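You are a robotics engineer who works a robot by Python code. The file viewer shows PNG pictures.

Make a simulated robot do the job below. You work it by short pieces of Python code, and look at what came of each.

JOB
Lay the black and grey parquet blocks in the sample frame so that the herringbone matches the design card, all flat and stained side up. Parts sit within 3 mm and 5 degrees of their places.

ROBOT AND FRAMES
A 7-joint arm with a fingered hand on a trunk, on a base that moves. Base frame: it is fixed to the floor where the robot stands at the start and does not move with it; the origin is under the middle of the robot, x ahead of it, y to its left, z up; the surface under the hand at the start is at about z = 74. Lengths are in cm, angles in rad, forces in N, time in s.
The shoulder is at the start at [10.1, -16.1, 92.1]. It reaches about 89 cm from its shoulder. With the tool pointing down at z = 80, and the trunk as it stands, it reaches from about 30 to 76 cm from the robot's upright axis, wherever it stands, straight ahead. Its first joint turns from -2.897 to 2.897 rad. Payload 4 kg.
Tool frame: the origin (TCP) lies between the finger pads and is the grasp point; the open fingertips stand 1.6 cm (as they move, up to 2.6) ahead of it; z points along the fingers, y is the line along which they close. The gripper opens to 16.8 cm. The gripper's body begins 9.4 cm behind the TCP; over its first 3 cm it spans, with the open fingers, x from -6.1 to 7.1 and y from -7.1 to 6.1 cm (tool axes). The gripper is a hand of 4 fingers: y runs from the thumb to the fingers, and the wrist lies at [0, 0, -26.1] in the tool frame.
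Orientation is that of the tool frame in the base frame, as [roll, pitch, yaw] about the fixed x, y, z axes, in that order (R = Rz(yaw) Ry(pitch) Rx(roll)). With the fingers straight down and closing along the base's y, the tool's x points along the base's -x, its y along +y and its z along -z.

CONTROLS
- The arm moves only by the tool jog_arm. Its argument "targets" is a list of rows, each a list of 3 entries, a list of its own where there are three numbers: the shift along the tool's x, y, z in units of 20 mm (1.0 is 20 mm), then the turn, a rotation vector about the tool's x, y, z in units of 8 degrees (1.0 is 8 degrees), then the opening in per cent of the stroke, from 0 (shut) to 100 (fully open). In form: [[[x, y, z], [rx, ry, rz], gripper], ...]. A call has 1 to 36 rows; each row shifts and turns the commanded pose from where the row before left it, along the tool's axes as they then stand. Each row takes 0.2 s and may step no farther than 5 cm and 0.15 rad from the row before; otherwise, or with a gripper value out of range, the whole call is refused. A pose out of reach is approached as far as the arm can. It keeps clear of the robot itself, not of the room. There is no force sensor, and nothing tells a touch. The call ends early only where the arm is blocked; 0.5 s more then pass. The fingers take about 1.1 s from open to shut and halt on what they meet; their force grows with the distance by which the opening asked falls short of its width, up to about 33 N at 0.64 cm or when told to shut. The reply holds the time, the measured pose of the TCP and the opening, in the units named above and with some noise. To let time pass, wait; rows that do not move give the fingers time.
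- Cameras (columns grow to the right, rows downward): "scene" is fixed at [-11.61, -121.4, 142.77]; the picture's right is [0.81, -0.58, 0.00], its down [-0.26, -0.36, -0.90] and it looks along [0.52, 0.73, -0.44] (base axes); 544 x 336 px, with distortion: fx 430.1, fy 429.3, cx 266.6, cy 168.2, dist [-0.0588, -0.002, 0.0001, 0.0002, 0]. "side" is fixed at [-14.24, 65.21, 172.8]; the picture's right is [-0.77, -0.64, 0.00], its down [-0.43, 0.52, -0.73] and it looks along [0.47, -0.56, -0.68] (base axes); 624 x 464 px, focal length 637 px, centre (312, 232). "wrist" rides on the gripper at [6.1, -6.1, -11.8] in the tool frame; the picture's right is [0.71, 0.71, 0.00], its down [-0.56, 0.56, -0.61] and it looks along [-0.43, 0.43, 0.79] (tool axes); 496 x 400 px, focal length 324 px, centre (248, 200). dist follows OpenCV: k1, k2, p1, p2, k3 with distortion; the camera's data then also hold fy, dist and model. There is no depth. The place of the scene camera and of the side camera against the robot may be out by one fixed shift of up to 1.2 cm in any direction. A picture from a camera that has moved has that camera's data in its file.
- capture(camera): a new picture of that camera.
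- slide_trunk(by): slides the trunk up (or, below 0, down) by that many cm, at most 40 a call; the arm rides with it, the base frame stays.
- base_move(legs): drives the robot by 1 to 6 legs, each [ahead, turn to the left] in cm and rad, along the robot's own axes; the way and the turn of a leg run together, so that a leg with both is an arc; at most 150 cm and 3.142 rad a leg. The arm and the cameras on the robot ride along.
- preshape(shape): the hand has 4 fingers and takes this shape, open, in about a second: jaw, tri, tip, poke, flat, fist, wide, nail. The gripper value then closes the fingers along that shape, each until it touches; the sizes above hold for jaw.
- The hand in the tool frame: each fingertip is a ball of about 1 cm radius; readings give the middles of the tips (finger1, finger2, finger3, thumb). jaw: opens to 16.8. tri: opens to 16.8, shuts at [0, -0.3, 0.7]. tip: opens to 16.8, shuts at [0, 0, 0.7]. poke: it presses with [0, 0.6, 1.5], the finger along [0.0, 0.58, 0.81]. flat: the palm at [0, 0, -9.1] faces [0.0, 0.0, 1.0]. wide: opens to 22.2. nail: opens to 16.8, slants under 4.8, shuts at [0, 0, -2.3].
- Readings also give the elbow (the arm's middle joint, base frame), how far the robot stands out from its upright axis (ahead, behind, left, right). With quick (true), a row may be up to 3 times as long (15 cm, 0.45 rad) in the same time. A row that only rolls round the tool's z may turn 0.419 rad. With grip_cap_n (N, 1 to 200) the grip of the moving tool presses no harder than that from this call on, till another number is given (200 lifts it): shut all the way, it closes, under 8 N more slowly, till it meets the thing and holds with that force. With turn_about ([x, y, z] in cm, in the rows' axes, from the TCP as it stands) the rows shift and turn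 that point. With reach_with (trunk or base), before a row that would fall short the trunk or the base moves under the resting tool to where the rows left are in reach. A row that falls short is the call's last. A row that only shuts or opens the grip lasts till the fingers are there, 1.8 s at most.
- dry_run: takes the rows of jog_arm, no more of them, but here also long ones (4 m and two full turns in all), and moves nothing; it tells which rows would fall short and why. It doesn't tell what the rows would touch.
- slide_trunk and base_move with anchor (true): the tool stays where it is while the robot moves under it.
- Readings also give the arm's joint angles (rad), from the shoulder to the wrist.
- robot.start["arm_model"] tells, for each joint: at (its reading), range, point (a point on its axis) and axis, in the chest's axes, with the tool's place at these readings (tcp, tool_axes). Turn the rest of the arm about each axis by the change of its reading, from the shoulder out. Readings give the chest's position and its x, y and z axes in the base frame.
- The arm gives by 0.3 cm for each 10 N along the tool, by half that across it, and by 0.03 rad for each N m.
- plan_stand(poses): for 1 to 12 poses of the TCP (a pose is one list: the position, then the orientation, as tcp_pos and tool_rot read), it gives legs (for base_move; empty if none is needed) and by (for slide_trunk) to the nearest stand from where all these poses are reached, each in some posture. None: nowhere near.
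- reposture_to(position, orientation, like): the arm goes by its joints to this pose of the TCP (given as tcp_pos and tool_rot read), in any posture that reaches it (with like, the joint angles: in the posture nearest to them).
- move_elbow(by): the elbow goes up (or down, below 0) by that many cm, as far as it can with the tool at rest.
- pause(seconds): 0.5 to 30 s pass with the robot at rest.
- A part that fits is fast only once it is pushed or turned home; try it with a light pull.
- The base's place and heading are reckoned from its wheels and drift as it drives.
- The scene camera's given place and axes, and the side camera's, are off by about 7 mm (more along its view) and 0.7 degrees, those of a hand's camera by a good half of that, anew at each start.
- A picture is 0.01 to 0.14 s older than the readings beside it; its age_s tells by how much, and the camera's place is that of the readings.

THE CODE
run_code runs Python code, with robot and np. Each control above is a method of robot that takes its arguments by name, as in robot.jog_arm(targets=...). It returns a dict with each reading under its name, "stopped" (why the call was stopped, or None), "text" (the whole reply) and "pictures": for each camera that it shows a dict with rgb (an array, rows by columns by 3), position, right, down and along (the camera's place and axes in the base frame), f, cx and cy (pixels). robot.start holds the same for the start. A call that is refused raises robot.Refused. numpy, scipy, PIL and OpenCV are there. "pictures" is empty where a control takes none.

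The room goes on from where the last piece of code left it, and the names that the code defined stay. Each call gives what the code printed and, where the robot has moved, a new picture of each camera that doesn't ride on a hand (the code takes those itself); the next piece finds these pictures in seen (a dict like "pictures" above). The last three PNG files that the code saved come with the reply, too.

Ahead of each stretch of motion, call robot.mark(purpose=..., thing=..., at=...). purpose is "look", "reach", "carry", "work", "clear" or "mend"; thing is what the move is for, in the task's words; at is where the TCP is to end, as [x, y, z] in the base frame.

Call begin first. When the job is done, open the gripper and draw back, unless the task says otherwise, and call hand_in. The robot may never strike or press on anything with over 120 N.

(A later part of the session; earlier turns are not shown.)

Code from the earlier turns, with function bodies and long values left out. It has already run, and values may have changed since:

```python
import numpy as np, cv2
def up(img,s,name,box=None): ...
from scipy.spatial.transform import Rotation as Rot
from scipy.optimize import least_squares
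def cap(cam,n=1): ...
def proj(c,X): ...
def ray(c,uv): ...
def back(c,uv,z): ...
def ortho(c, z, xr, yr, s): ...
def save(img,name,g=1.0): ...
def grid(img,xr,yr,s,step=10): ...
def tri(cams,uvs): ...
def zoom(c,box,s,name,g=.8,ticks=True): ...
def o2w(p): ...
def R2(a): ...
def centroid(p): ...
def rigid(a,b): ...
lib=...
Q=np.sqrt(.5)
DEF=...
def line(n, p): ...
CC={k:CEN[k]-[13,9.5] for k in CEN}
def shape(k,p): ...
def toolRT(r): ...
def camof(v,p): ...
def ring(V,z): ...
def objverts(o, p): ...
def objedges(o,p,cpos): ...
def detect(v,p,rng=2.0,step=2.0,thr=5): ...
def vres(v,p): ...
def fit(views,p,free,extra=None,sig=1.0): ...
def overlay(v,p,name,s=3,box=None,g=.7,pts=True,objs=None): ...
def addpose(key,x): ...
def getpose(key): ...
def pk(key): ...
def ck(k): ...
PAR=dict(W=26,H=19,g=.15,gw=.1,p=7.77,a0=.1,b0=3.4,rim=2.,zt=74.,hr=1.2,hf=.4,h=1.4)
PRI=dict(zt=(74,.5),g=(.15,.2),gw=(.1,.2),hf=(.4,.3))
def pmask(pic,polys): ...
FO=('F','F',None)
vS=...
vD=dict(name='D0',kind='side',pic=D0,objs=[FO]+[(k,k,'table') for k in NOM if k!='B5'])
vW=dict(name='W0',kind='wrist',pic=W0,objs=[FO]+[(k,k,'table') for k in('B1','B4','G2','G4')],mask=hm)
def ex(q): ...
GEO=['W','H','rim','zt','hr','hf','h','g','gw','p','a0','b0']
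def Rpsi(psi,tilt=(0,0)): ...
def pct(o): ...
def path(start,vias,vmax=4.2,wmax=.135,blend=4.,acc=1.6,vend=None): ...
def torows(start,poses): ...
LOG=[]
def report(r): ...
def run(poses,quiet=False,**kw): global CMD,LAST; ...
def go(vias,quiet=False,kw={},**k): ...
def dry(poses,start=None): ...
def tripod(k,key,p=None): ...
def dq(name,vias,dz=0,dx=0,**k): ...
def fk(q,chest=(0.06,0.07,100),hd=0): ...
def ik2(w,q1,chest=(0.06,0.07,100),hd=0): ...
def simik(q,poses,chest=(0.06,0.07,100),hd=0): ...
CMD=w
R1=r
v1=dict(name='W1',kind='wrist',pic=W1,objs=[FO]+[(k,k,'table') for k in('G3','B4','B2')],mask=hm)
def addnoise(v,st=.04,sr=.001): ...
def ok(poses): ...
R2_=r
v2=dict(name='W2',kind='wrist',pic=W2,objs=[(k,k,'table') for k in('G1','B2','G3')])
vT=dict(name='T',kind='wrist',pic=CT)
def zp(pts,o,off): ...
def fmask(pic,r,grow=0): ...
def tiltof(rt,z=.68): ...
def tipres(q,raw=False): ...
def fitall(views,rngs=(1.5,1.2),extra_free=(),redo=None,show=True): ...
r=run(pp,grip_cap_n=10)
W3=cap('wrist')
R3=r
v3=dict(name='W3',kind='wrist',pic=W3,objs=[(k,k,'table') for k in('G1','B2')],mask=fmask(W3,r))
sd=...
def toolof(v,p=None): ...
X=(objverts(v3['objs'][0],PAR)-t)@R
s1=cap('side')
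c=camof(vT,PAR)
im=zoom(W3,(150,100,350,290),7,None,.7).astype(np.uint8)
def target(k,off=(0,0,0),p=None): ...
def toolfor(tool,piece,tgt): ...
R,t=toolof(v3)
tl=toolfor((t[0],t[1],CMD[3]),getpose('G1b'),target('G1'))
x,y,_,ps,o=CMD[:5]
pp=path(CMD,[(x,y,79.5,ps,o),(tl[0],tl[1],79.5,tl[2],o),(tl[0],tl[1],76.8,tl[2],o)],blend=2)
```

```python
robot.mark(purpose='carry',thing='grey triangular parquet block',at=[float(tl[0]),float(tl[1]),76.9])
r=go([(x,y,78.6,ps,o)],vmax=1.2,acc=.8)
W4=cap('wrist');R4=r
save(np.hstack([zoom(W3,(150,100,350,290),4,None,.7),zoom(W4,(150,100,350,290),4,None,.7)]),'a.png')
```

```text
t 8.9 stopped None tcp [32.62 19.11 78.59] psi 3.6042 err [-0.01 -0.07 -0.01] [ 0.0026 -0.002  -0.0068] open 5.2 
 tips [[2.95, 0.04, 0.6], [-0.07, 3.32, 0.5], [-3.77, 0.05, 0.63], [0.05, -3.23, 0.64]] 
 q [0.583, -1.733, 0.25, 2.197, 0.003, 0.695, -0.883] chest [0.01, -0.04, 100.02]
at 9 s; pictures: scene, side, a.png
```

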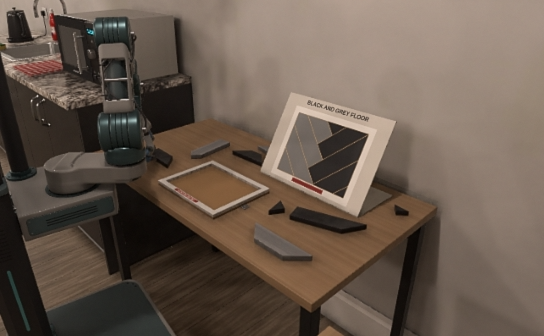

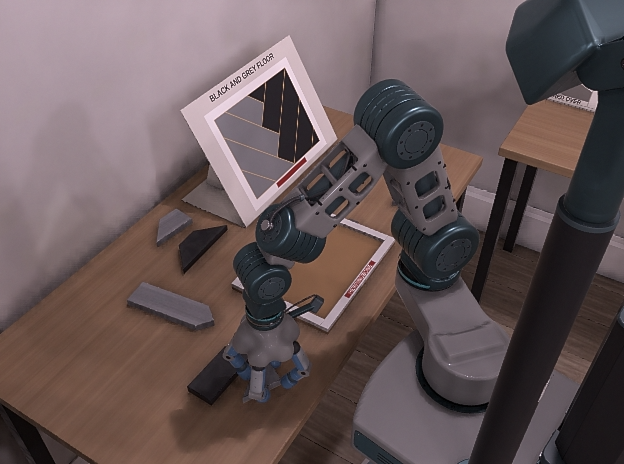

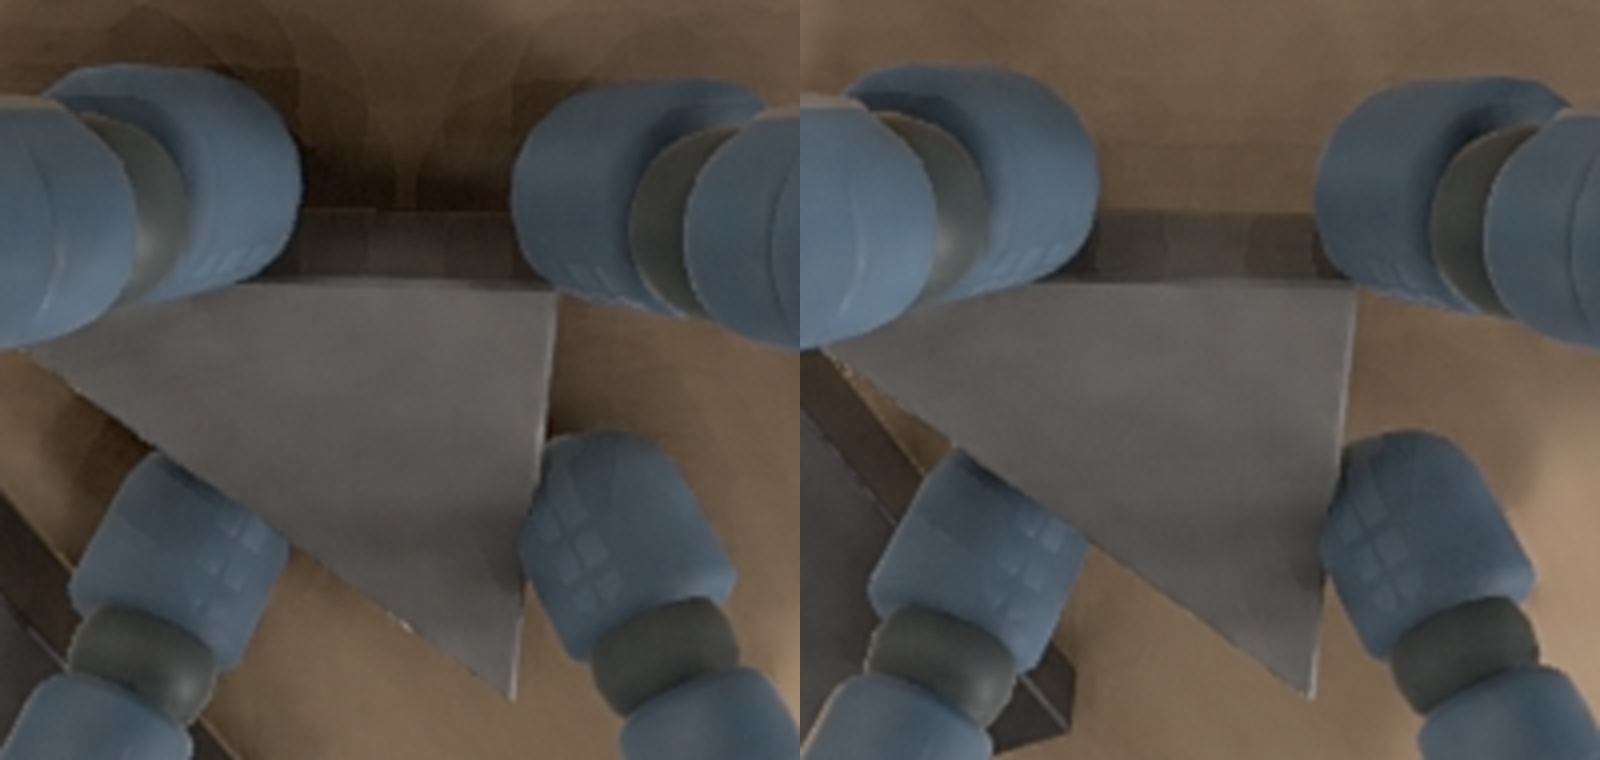

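```python
tl=toolfor((t[0],t[1],CMD[3]),getpose('G1b'),target('G1',np.array([.15,.15,0])))
pp=path(CMD,[(tl[0],tl[1]+3,79.0,tl[2],o),(tl[0],tl[1],78.1,tl[2],o)],blend=2);assert ok(pp)
r=run(pp)
W5=cap('wrist');R5=r
def held(key,vfrom,ofrom,vto):
    """initial world pose of a held piece in view vto, from its pose in view vfrom"""
    R0,t0=toolof(vfrom);R1_,t1=toolof(vto);k,k0,lev=ofrom
    z0=PAR['zt']+(PAR['hf'] if lev=='frame' else 0)+PAR.get(k0+'_z',0)+PAR['h']/2
    c=R1_@R0.T@(np.r_[getpose(k0)[:2],z0]-t0)+t1
    M=R1_@R0.T@Rot.from_rotvec([PAR.get(k0+'_rx',0),PAR.get(k0+'_ry',0),0]).as_matrix()@Rot.from_euler('z',PAR[k0+'_a']).as_matrix()
    a=np.arctan2(M[1,0],M[0,0]);rv=Rot.from_matrix(M@Rot.from_euler('z',-a).as_matrix()).as_rotvec()
    addpose(key,(c[0],c[1],a));PAR[key+'_z']=float(c[2]-PAR['h']/2-PAR['zt']);PAR[key+'_rx'],PAR[key+'_ry']=float(rv[0]),float(rv[1])
    PRI[key+'_z']=(PAR[key+'_z'],.1);PRI[key+'_rx']=(PAR[key+'_rx'],.01);PRI[key+'_ry']=(PAR[key+'_ry'],.01)
    return (k,key,'air')
v5=dict(name='W5',kind='wrist',pic=W5,mask=fmask(W5,r));addnoise(v5,.1,.0015)
v5['objs']=[FO,held('G1c',v3,v3['objs'][0],v5)]
overlay(v5,PAR,'a.png',3)
```

```text
t 11.6 stopped None tcp [36.62 -0.55 77.99] psi 2.5210 err [ 0.06 -0.07 -0.11] [-0.0036  0.001   0.0005] open 5.37 
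 tips [[2.95, 0.04, 0.6], [-0.07, 3.32, 0.5], [-3.77, 0.05, 0.63], [-0.01, -3.26, 0.53]] 
 q [0.984, -1.534, 0.091, 2.45, -0.003, 0.599, -0.396] chest [0.01, -0.04, 100.02]
at 12 s; pictures: scene, side, a.png
```

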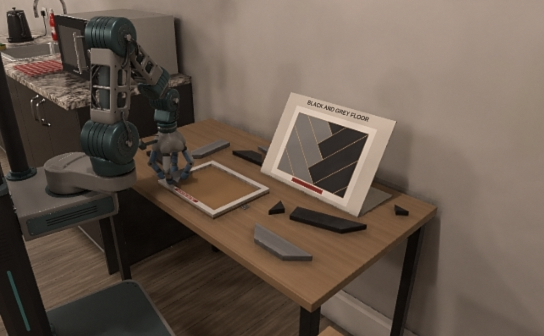

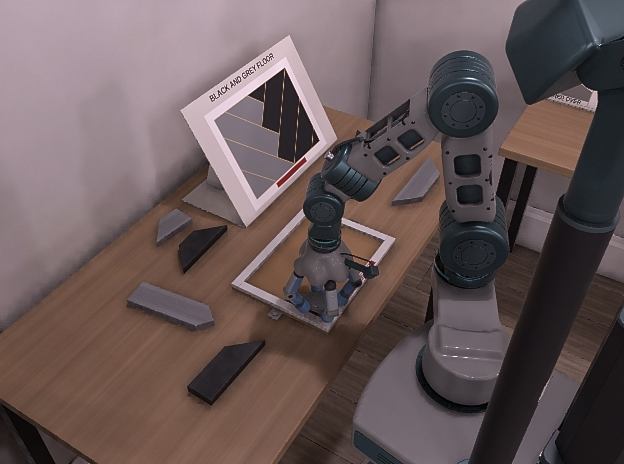

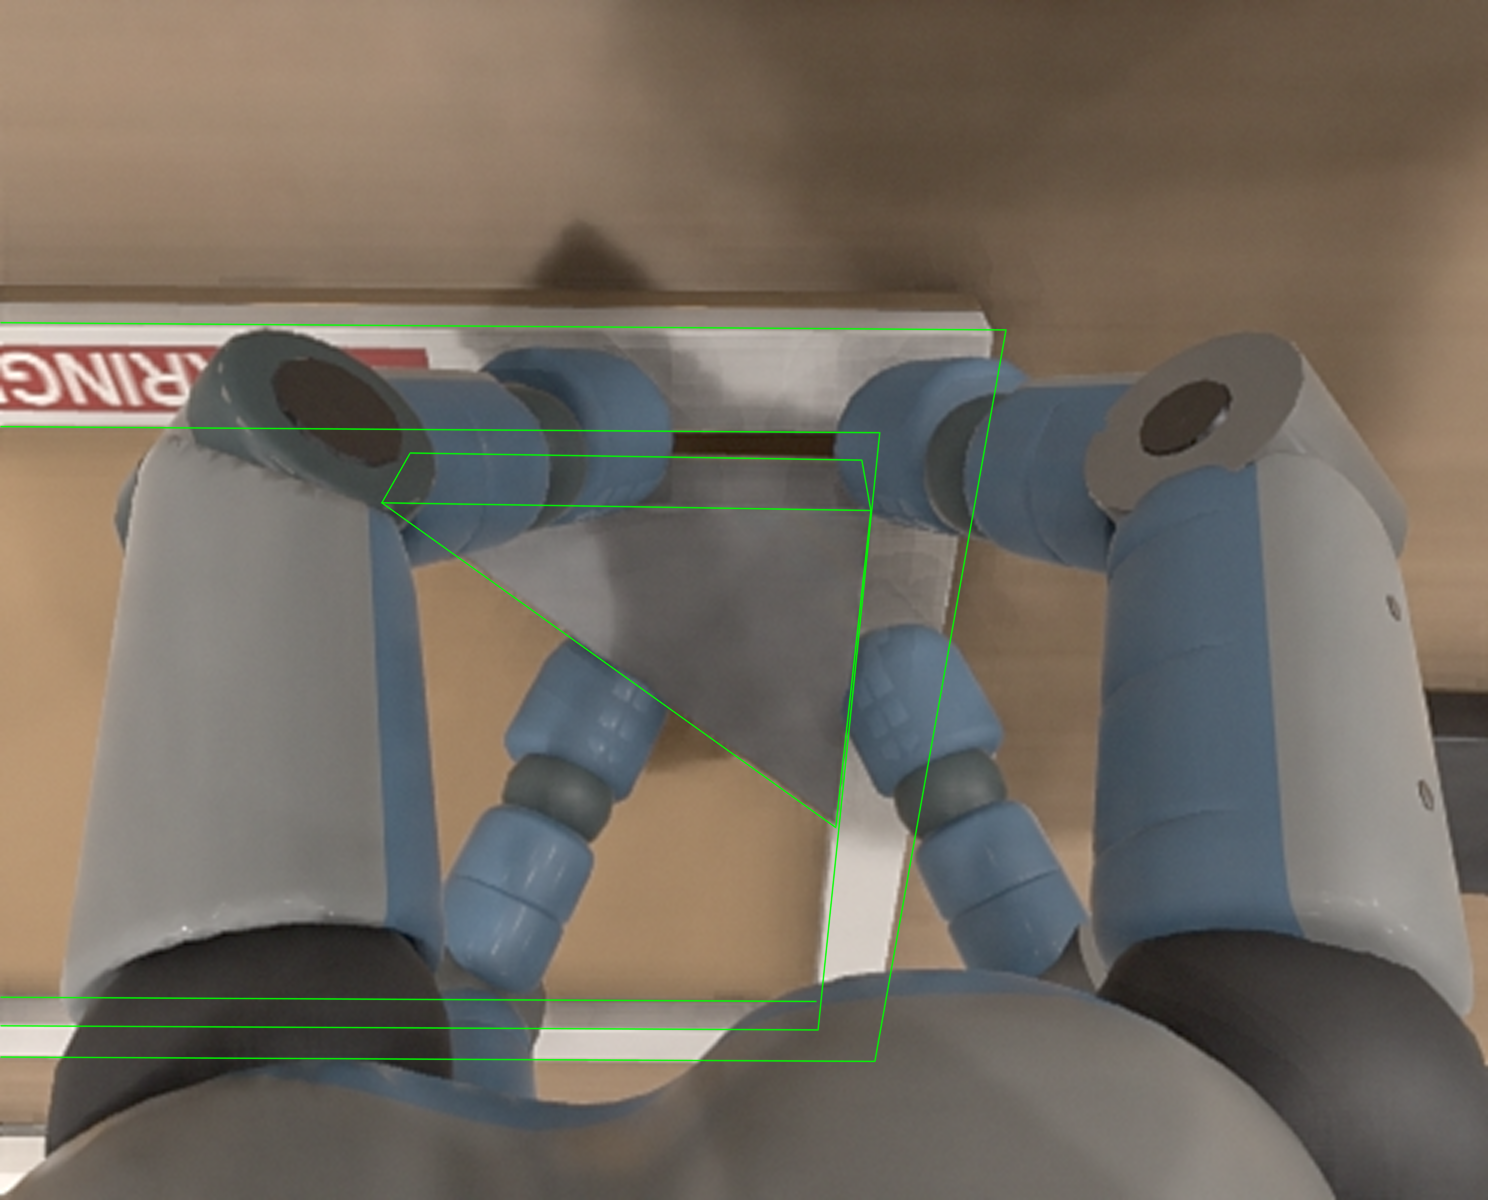

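```python
lib3=r'''
def shape(k,p,sh=0):
    L=np.array([line(n,p) for n in DEF[k]]);L[:,2]+=[p.get('d_%s_%d'%(k,i),0)-sh for i in range(len(L))]
    A=np.roll(L,1,0);det=A[:,0]*L[:,1]-A[:,1]*L[:,0]
    V=np.stack([(A[:,2]*L[:,1]-A[:,1]*L[:,2])/det,(A[:,0]*L[:,2]-A[:,2]*L[:,0])/det],-1)
    return V-CC[k]
_cache={}
def objverts(o,p):
    k,key,lev=o
    if k=='F':
        W,H,w=p['W']/2,p['H']/2,p['rim'];t=np.array([p['F_x'],p['F_y']]);R=R2(p['F_a'])
        sq=np.array([(-1,-1),(1,-1),(1,1),(-1,1.)])
        I=(sq*[W,H])@R.T+t;O=(sq*[W+w,H+w])@R.T+t;z=p['zt']
        return np.vstack([ring(I,z+p['hr']),ring(O,z+p['hr']),ring(I,z+p['hf']),ring(O,z),ring(O,z+p['hf'])])
    c=p['ch'];h=p['h']
    sk=(k,p['W'],p['H'],p['g'],p['gw'],p['a0'],p['b0'],p['p'],c,h)+tuple(p.get('d_%s_%d'%(k,i),0) for i in range(5))
    if sk not in _cache:
        if len(_cache)>5000:_cache.clear()
        V0=shape(k,p);V1=shape(k,p,c);_cache[sk]=np.vstack([ring((V0+V1)/2,h/2-c/2),ring(V0,-h/2),ring(V0,h/2-c),ring(V1,h/2)])
    X=_cache[sk];a=p[key+'_a'];ca,sa=np.cos(a),np.sin(a);X=X@np.array([[ca,sa,0],[-sa,ca,0],[0,0,1]])
    if key+'_rx' in p: X=X@cv2.Rodrigues(np.array([p[key+'_rx'],p[key+'_ry'],0.]))[0].T
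    return X+[p[key+'_x'],p[key+'_y'],p['zt']+(p['hf'] if lev=='frame' else 0)+p.get(key+'_z',0)+h/2]
def objedges(o,p,cpos):
    X=objverts(o,p);E=[]
    def facing(a,b): d=X[b]-X[a];n=np.array([d[1],-d[0],0]);n/=np.linalg.norm(n);r=cpos-(X[a]+X[b])/2;return n@r/np.hypot(n@r,r[2])
    near=cpos[2]<100
    if o[0]=='F':
        for i in range(4):
            j=(i+1)%4
            E.append((i,j,'top'));E.append((4+i,4+j,'top'))
            if facing(i,j)<-.3:E.append((8+i,8+j,'bot'))
            if near and facing(4+i,4+j)>.25:E.append((16+i,16+j,'bot'))
        return X,E
    n=len(X)//4;f=[facing(i,(i+1)%n) for i in range(n)]
    for i in range(n):
        j=(i+1)%n
        if f[i]<-Q: E.append((3*n+i,3*n+j,'sil'))
        elif f[i]<0: E.append((2*n+i,2*n+j,'sil'))
        else:
            if f[i]>.2:E.append((i,j,'mid'))
            if o[2]!='frame':E.append((n+i,n+j,'sil' if o[2]=='air' else 'bot'))
        if f[i]*f[i-1]<0 and o[2]!='frame':E.append((2*n+i,n+i,'ver'))
    return X,E
'''
exec(lib3)
exec(lib[lib.index('def detect'):lib.index('def vres')].replace("{'sil':1,'top':.7,'bot':.6,'ver':.8}","{'sil':1,'top':.8,'bot':.5,'ver':.8,'mid':.3 if c['position'][2]<100 else .6}"))
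PAR['ch']=.08;PRI['ch']=(.08,.03);PAR['h']=1.59;GEO.append('ch')
addnoise(v3,.15,.0015)
for rng in(5,3,1.5):
    detect(v5,PAR,rng);PRI2=dict(PRI);addnoise(v5,.3,.003);fit([v5],PAR,ck('W5')+pk('G1c'))
addnoise(v5,.08,.0015)
VIEWS=[vS,vD,vW,v1,v2,v3,v5]
import time;t0=time.time();sd=fitall(VIEWS,(1.5,1.2));print(time.time()-t0)
def inframe(key,k,p=None):
    p=p or PAR;d=R2(-p['F_a'])@(getpose(key)[:2]-[p['F_x'],p['F_y']])-CC[k];return np.r_[d,(p[key+'_a']-p['F_a']+np.pi)%(2*np.pi)-np.pi]
print(inframe('G1c','G1'),PAR['G1c_z'],PAR['G1c_rx'],PAR['G1c_ry'],[sd[k] for k in pk('G1c')],toolof(v5)[1],CMD)
overlay(v5,PAR,'a.png',3)
```

```text
[('S0', 674, 0.1), ('D0', 1253, 0.09), ('W0', 872, 0.1), ('W1', 597, 0.1), ('W2', 369, 0.24), ('W3', 158, 0.16), ('W5', 215, 0.22)]
W=26.365(0.050) H=19.401(0.048) rim=1.811(0.012) zt=73.976(0.140) hr=1.601(0.042) hf=0.720(0.050) h=1.565(0.027) g=0.082(0.040) gw=0.017(0.047) p=7.787(0.051) a0=0.273(0.047) b0=3.579(0.054) ch=0.054(0.021) ta=1.205(0.039) tb=1.206(0.031) tc=1.172(0.178) tn=0.154(0.070) ts=0.000(0.154) wrist_t0=-0.112(0.036) wrist_t1=-0.326(0.057) wrist_t2=-0.726(0.128) wrist_r0=0.004(0.001) wrist_r1=-0.008(0.002) wrist_r2=0.000(0.001) F_x=46.369(0.084) F_y=-10.503(0.072) F_a=-1.418(0.002)
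{'W0': [0.008, -0.001, 0.048, 0.0, -0.001, -0.0], 'W1': [-0.03, -0.005, -0.053, -0.0, 0.001, 0.0], 'W2': [0.024, 0.005, -0.025, -0.0, -0.0, -0.0], 'W3': [0.024, -0.18, 0.149, -0.0, -0.0, 0.0], 'W5': [-0.009, 0.066, 0.005, 0.0, 0.0, 0.0]}
23.717235803604126
[ 0.15234967  0.10588818 -0.01237213] 2.151326580838088 0.006129994801164548 -0.003061971736603101 [np.float64(0.11382284717006896), np.float64(0.07890056013995897), np.float64(0.004597668932498562)] [36.58300445 -0.58391553 78.13643885] [36.55662509 -0.47883682 78.1         2.52147849  5.15        0.
  0.        ]
at 12 s; pictures: a.png
```

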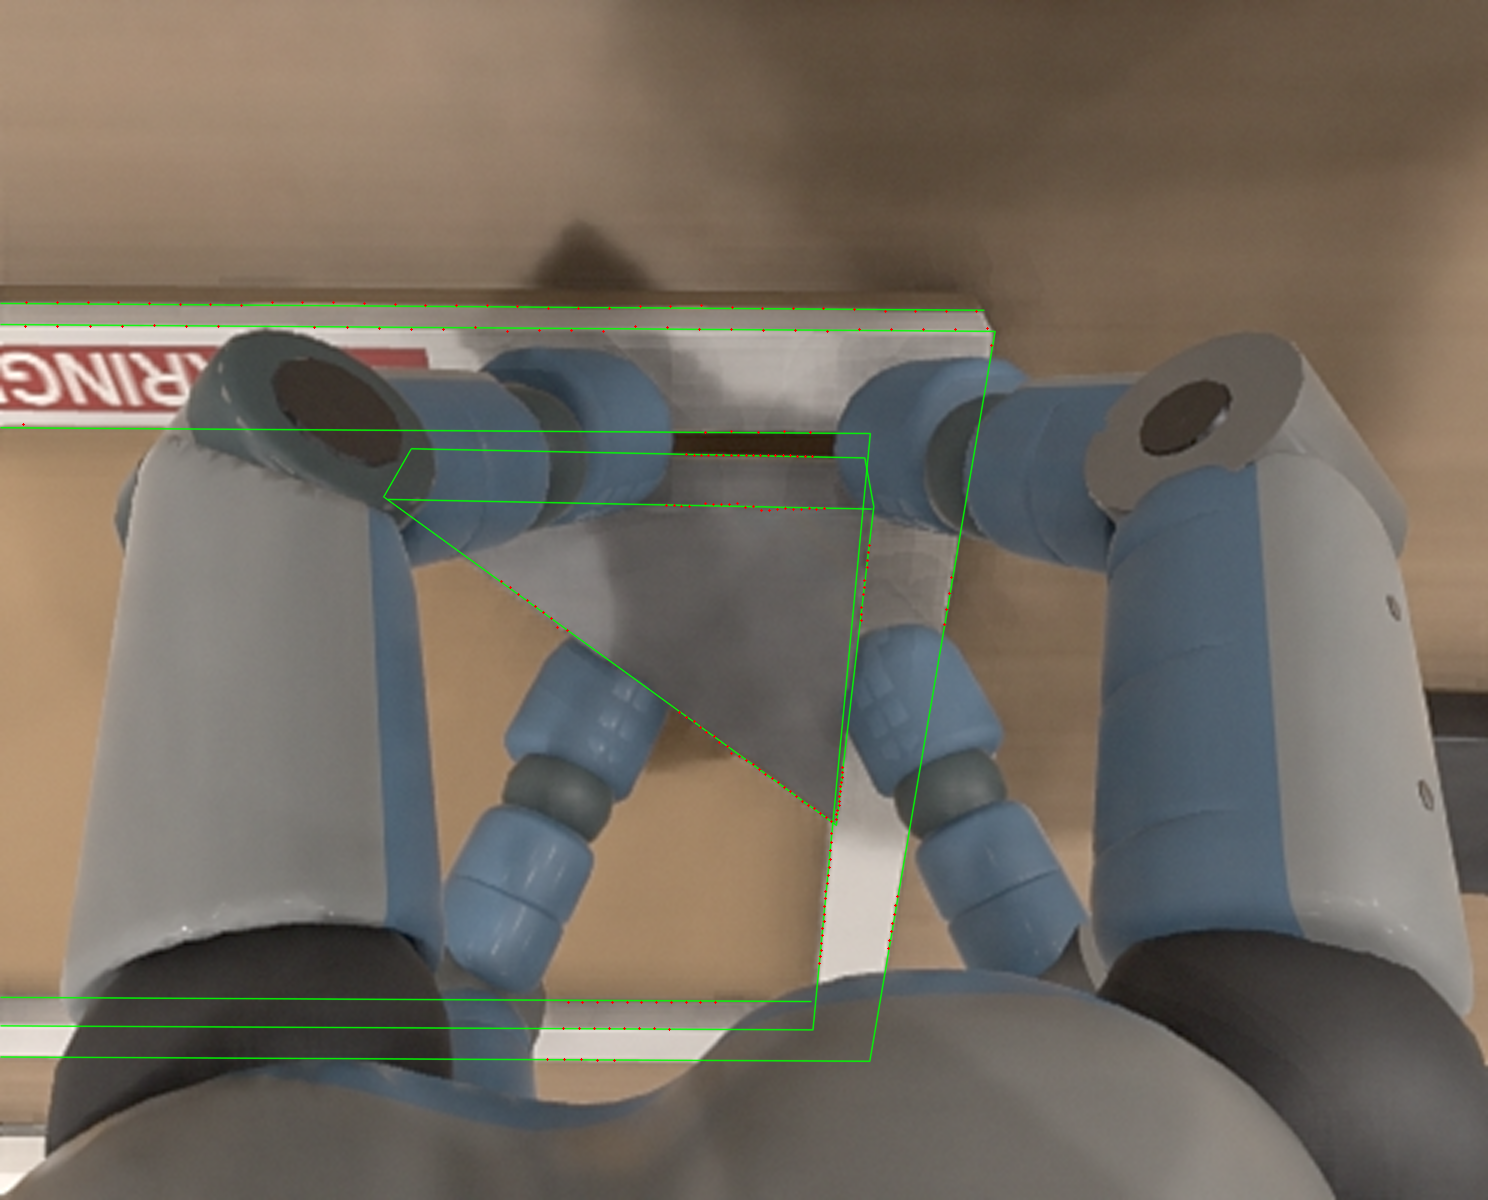

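```python
def toolcmd(v,key,k,off):
    """commanded (x,y,psi) that brings the held piece, as measured in view v, to its place + off"""
    return toolfor((CMD[0],CMD[1],CMD[3]),getpose(key),target(k,np.array(off,float)))
a=toolcmd(v5,'G1c','G1',(.14,.12,0));b=toolcmd(v5,'G1c','G1',(0,0,0));print(a,b)
o=CMD[4]
pp=np.array([[*a[:2],77.85,a[2],o,0,0],[*a[:2],77.5,a[2],o,0,0],[*a[:2],77.3,a[2],o,0,0],[*b[:2],77.25,b[2],o,0,0],[*b[:2],77.1,b[2],o,0,0]])
r=run(pp)
W6=cap('wrist');R6=r
v6=dict(name='W6',kind='wrist',pic=W6,mask=fmask(W6,r));addnoise(v6,.2,.002)
v6['objs']=[FO,held('G1d',v5,v5['objs'][1],v6)]
def fitone(v,keys,rngs=(4,2.5,1.5),more=()):
    free=ck(v['name'])+sum([pk(k)+[k+'_z',k+'_rx',k+'_ry'] for k in keys],[])+list(more)
    for rng in rngs:
        detect(v,PAR,rng);sd=fit([v],PAR,free)
    R,t=toolof(v);print(v['name'],'n',len(v['det']),'res',np.median(np.abs(vres(v,PAR))).round(2),'tool',t.round(3),'-cmd',(t-CMD[:3]).round(3),Rot.from_matrix(Rpsi(CMD[3],CMD[5:7]).T@R).as_rotvec().round(4))
    for o in v['objs']:
        if o[1] in keys:
            k=o[1];print(' ',k,'pose',getpose(k).round(3),'inframe',inframe(k,o[0]).round(3),'z,rx,ry',[round(PAR.get(k+s,0),3) for s in('_z','_rx','_ry')],'sd',[round(float(sd[j]),3) for j in pk(k)])
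    return sd
fitone(v6,['G1d'])
overlay(v6,PAR,'a.png',6,(130,90,370,300))
```

```text
[36.55973835 -0.48031555  2.53385062] [36.41986918 -0.36016309  2.53385062]
t 13.1 stopped None tcp [36.55 -0.45 77.34] psi 2.5300 err [ 0.13 -0.09  0.24] [-0.0006 -0.003   0.0038] open 5.47 
 tips [[3.03, 0.02, 0.47], [-0.07, 3.32, 0.5], [-3.77, 0.05, 0.63], [-0.01, -3.26, 0.53]] 
 q [0.866, -1.424, 0.023, 2.522, 0.003, 0.595, -0.403] chest [0.0, -0.07, 99.06]
W6 n 203 res 0.31 tool [36.497 -0.415 77.424] -cmd [ 0.077 -0.055  0.324] [-0.0021 -0.0042  0.0029]
  G1d pose [37.693 -1.064 -1.421] inframe [-0.014 -0.009 -0.003] z,rx,ry [1.515, 0.001, -0.003] sd [0.046, 0.031, 0.005]
at 13 s; pictures: scene, side, a.png
```

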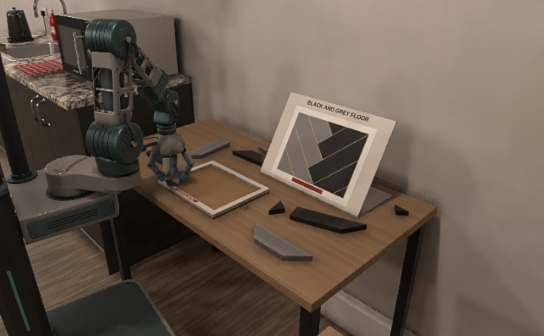

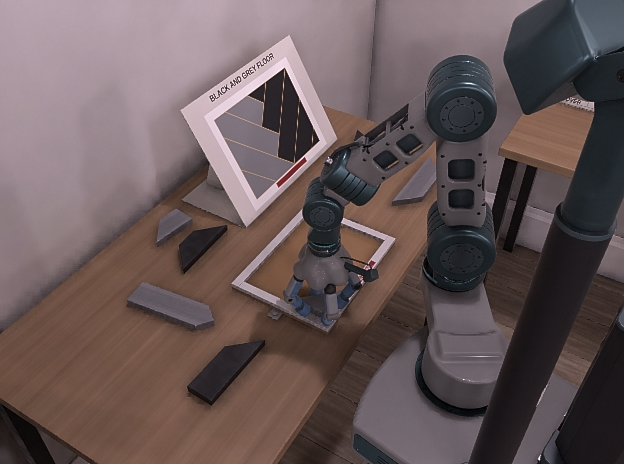

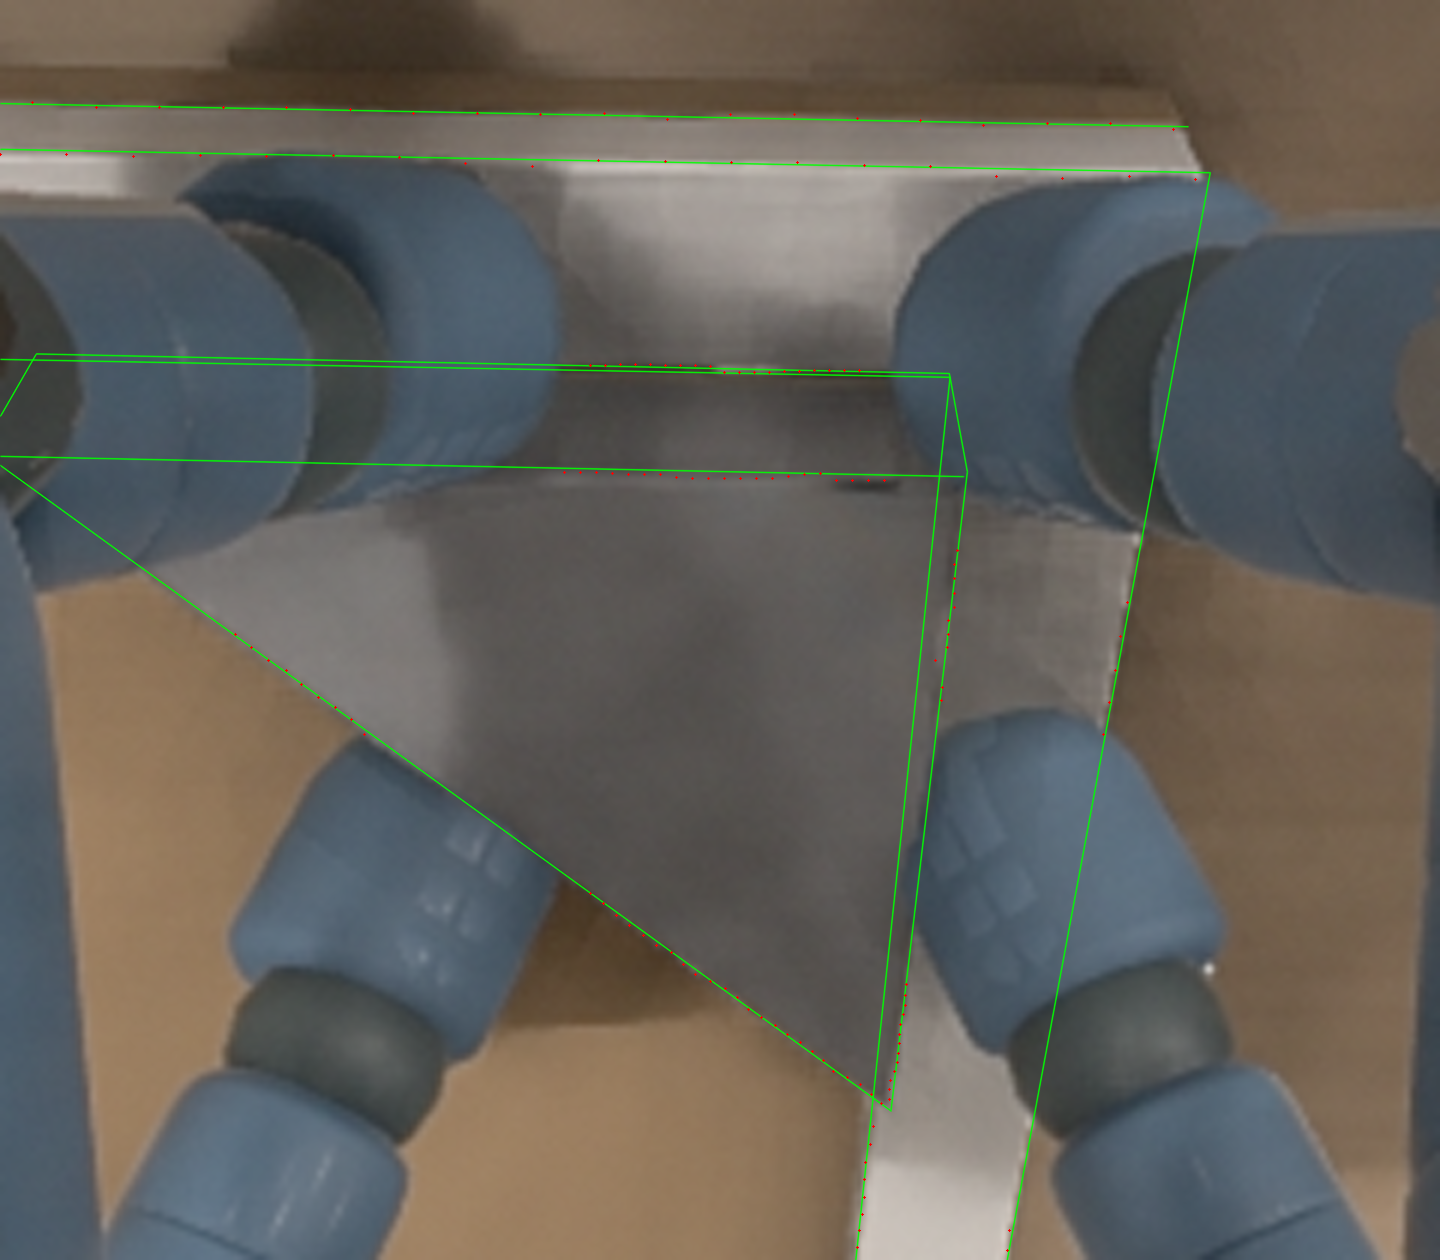

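```python
s1=cap('side');s2=cap('scene')
zoom(s1,(285,275,365,340),14,'a.png',.7);zoom(s2,(145,155,205,200),18,'b.png',.7)
save(np.vstack([zoom(W5,(190,120,320,190),10,None,.6),zoom(W6,(190,120,320,190),10,None,.6)]),'c.png')
for v,k in((v3,'G1b'),(v5,'G1c'),(v6,'G1d')):
    R,t=toolof(v);o=[o for o in v['objs'] if o[1]==k][0];print(((objverts(o,PAR)-t)@R)[3:6].round(2).tolist())
```

```text
[[2.18, 0.24, 1.94], [-3.01, -5.15, 1.95], [-3.21, 5.44, 1.94]]
[[2.21, 0.29, 2.01], [-2.96, -5.13, 2.02], [-3.21, 5.45, 2.0]]
[[2.25, 0.23, 1.93], [-2.91, -5.2, 1.94], [-3.18, 5.39, 1.94]]
at 13 s; pictures: a.png, b.png, c.png
```

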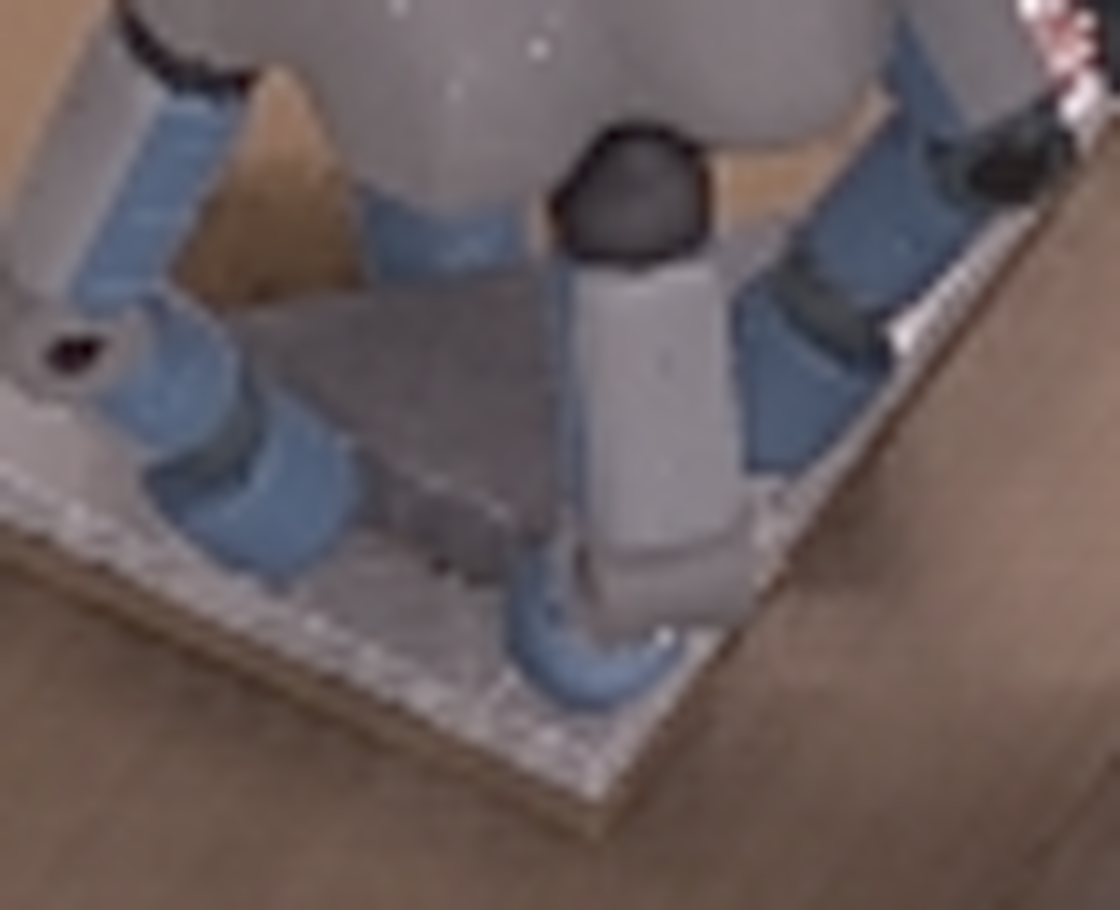

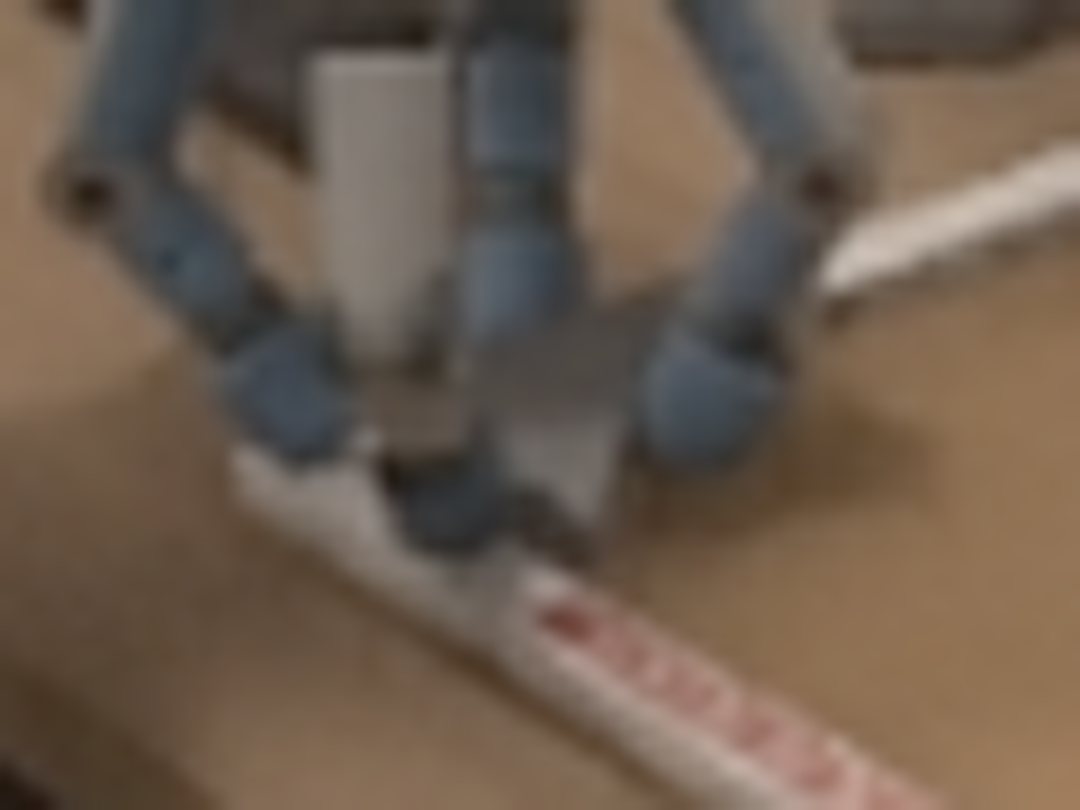

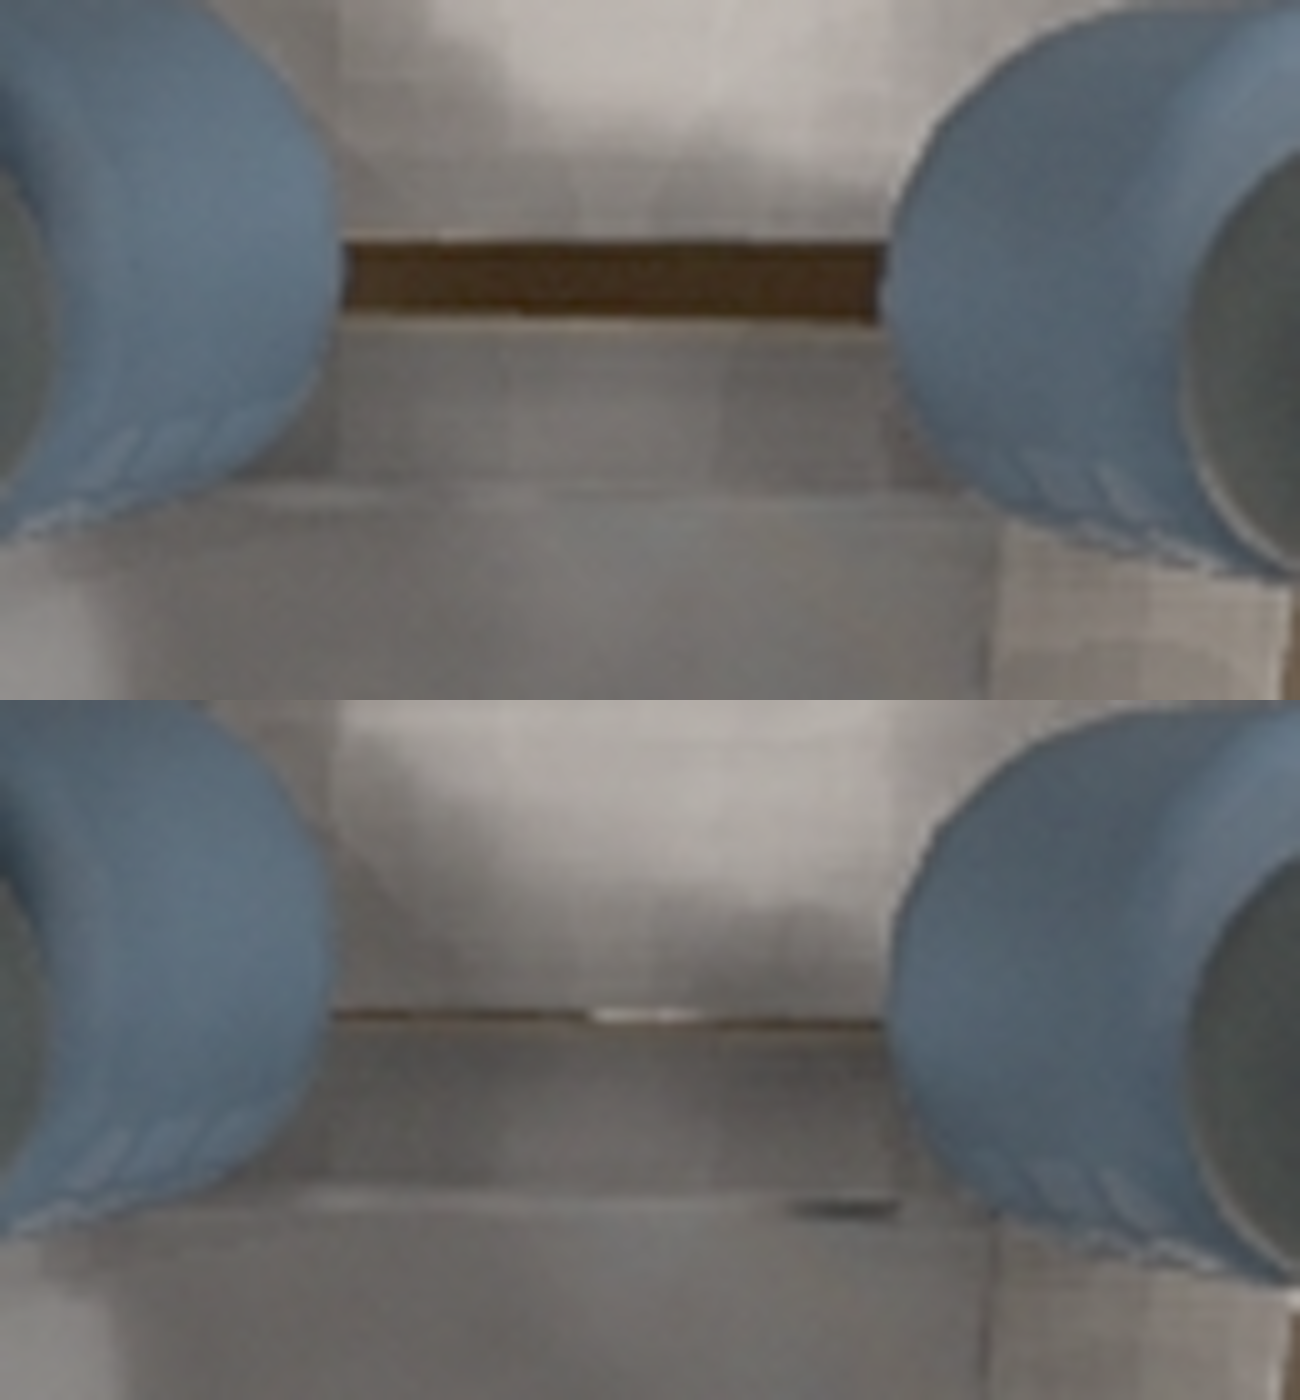

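```python
b=toolcmd(v5,'G1c','G1',(0,0,0)) if False else b
d=R2(PAR['F_a'])@np.array([.05,.04])
r=run(np.array([[b[0]+d[0],b[1]+d[1],77.42,b[2],o,0,0]]))
W7=cap('wrist')
v7=dict(name='W7',kind='wrist',pic=W7,mask=fmask(W7,r));addnoise(v7,.2,.002)
v7['objs']=[FO,held('G1e',v5,v5['objs'][1],v7)]
fitone(v7,['G1e'])
save(np.vstack([zoom(W6,(190,120,320,190),10,None,.6),zoom(W7,(190,120,320,190),10,None,.6)]),'c.png')
```

```text
Traceback (most recent call last):
  File "code28", line 4, in <module>
    r=run(np.array([[b[0]+d[0],b[1]+d[1],77.42,b[2],o,0,0]]))
          ~~~~~~~~^^^^^^^^^^^^^^^^^^^^^^^^^^^^^^^^^^^^^^^^^^
ValueError: setting an array element with a sequence. The requested array has an inhomogeneous shape after 2 dimensions. The detected shape was (1, 7) + inhomogeneous part.
at 13 s; pictures: none, as the robot has not moved
```

```python
w=CMD.copy();w[:2]+=R2(PAR['F_a'])@np.array([.05,.04]);w[2]=77.42
r=run([w])
W7=cap('wrist')
v7=dict(name='W7',kind='wrist',pic=W7,mask=fmask(W7,r));addnoise(v7,.2,.002)
v7['objs']=[FO,held('G1e',v5,v5['objs'][1],v7)]
fitone(v7,['G1e'])
save(np.vstack([zoom(W6,(190,120,320,190),10,None,.6),zoom(W7,(190,120,320,190),10,None,.6)]),'c.png')
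```

```text
t 13.8 stopped None tcp [36.41 -0.54 77.46] psi 2.5320 err [-0.06 -0.14  0.04] [0.0006 0.     0.0019] open 5.4 
 tips [[3.03, 0.02, 0.47], [-0.07, 3.32, 0.5], [-3.77, 0.05, 0.63], [-0.01, -3.26, 0.53]] 
 q [0.869, -1.424, 0.016, 2.524, 0.0, 0.602, -0.405] chest [0.02, -0.06, 99.04]
W7 n 202 res 0.28 tool [36.426 -0.474 77.531] -cmd [-0.041 -0.071  0.111] [-0.0004 -0.0007  0.0019]
  G1e pose [37.727 -1.088 -1.419] inframe [ 0.015  0.021 -0.   ] z,rx,ry [1.525, 0.003, -0.004] sd [0.049, 0.032, 0.005]
at 14 s; pictures: scene, side, c.png
```

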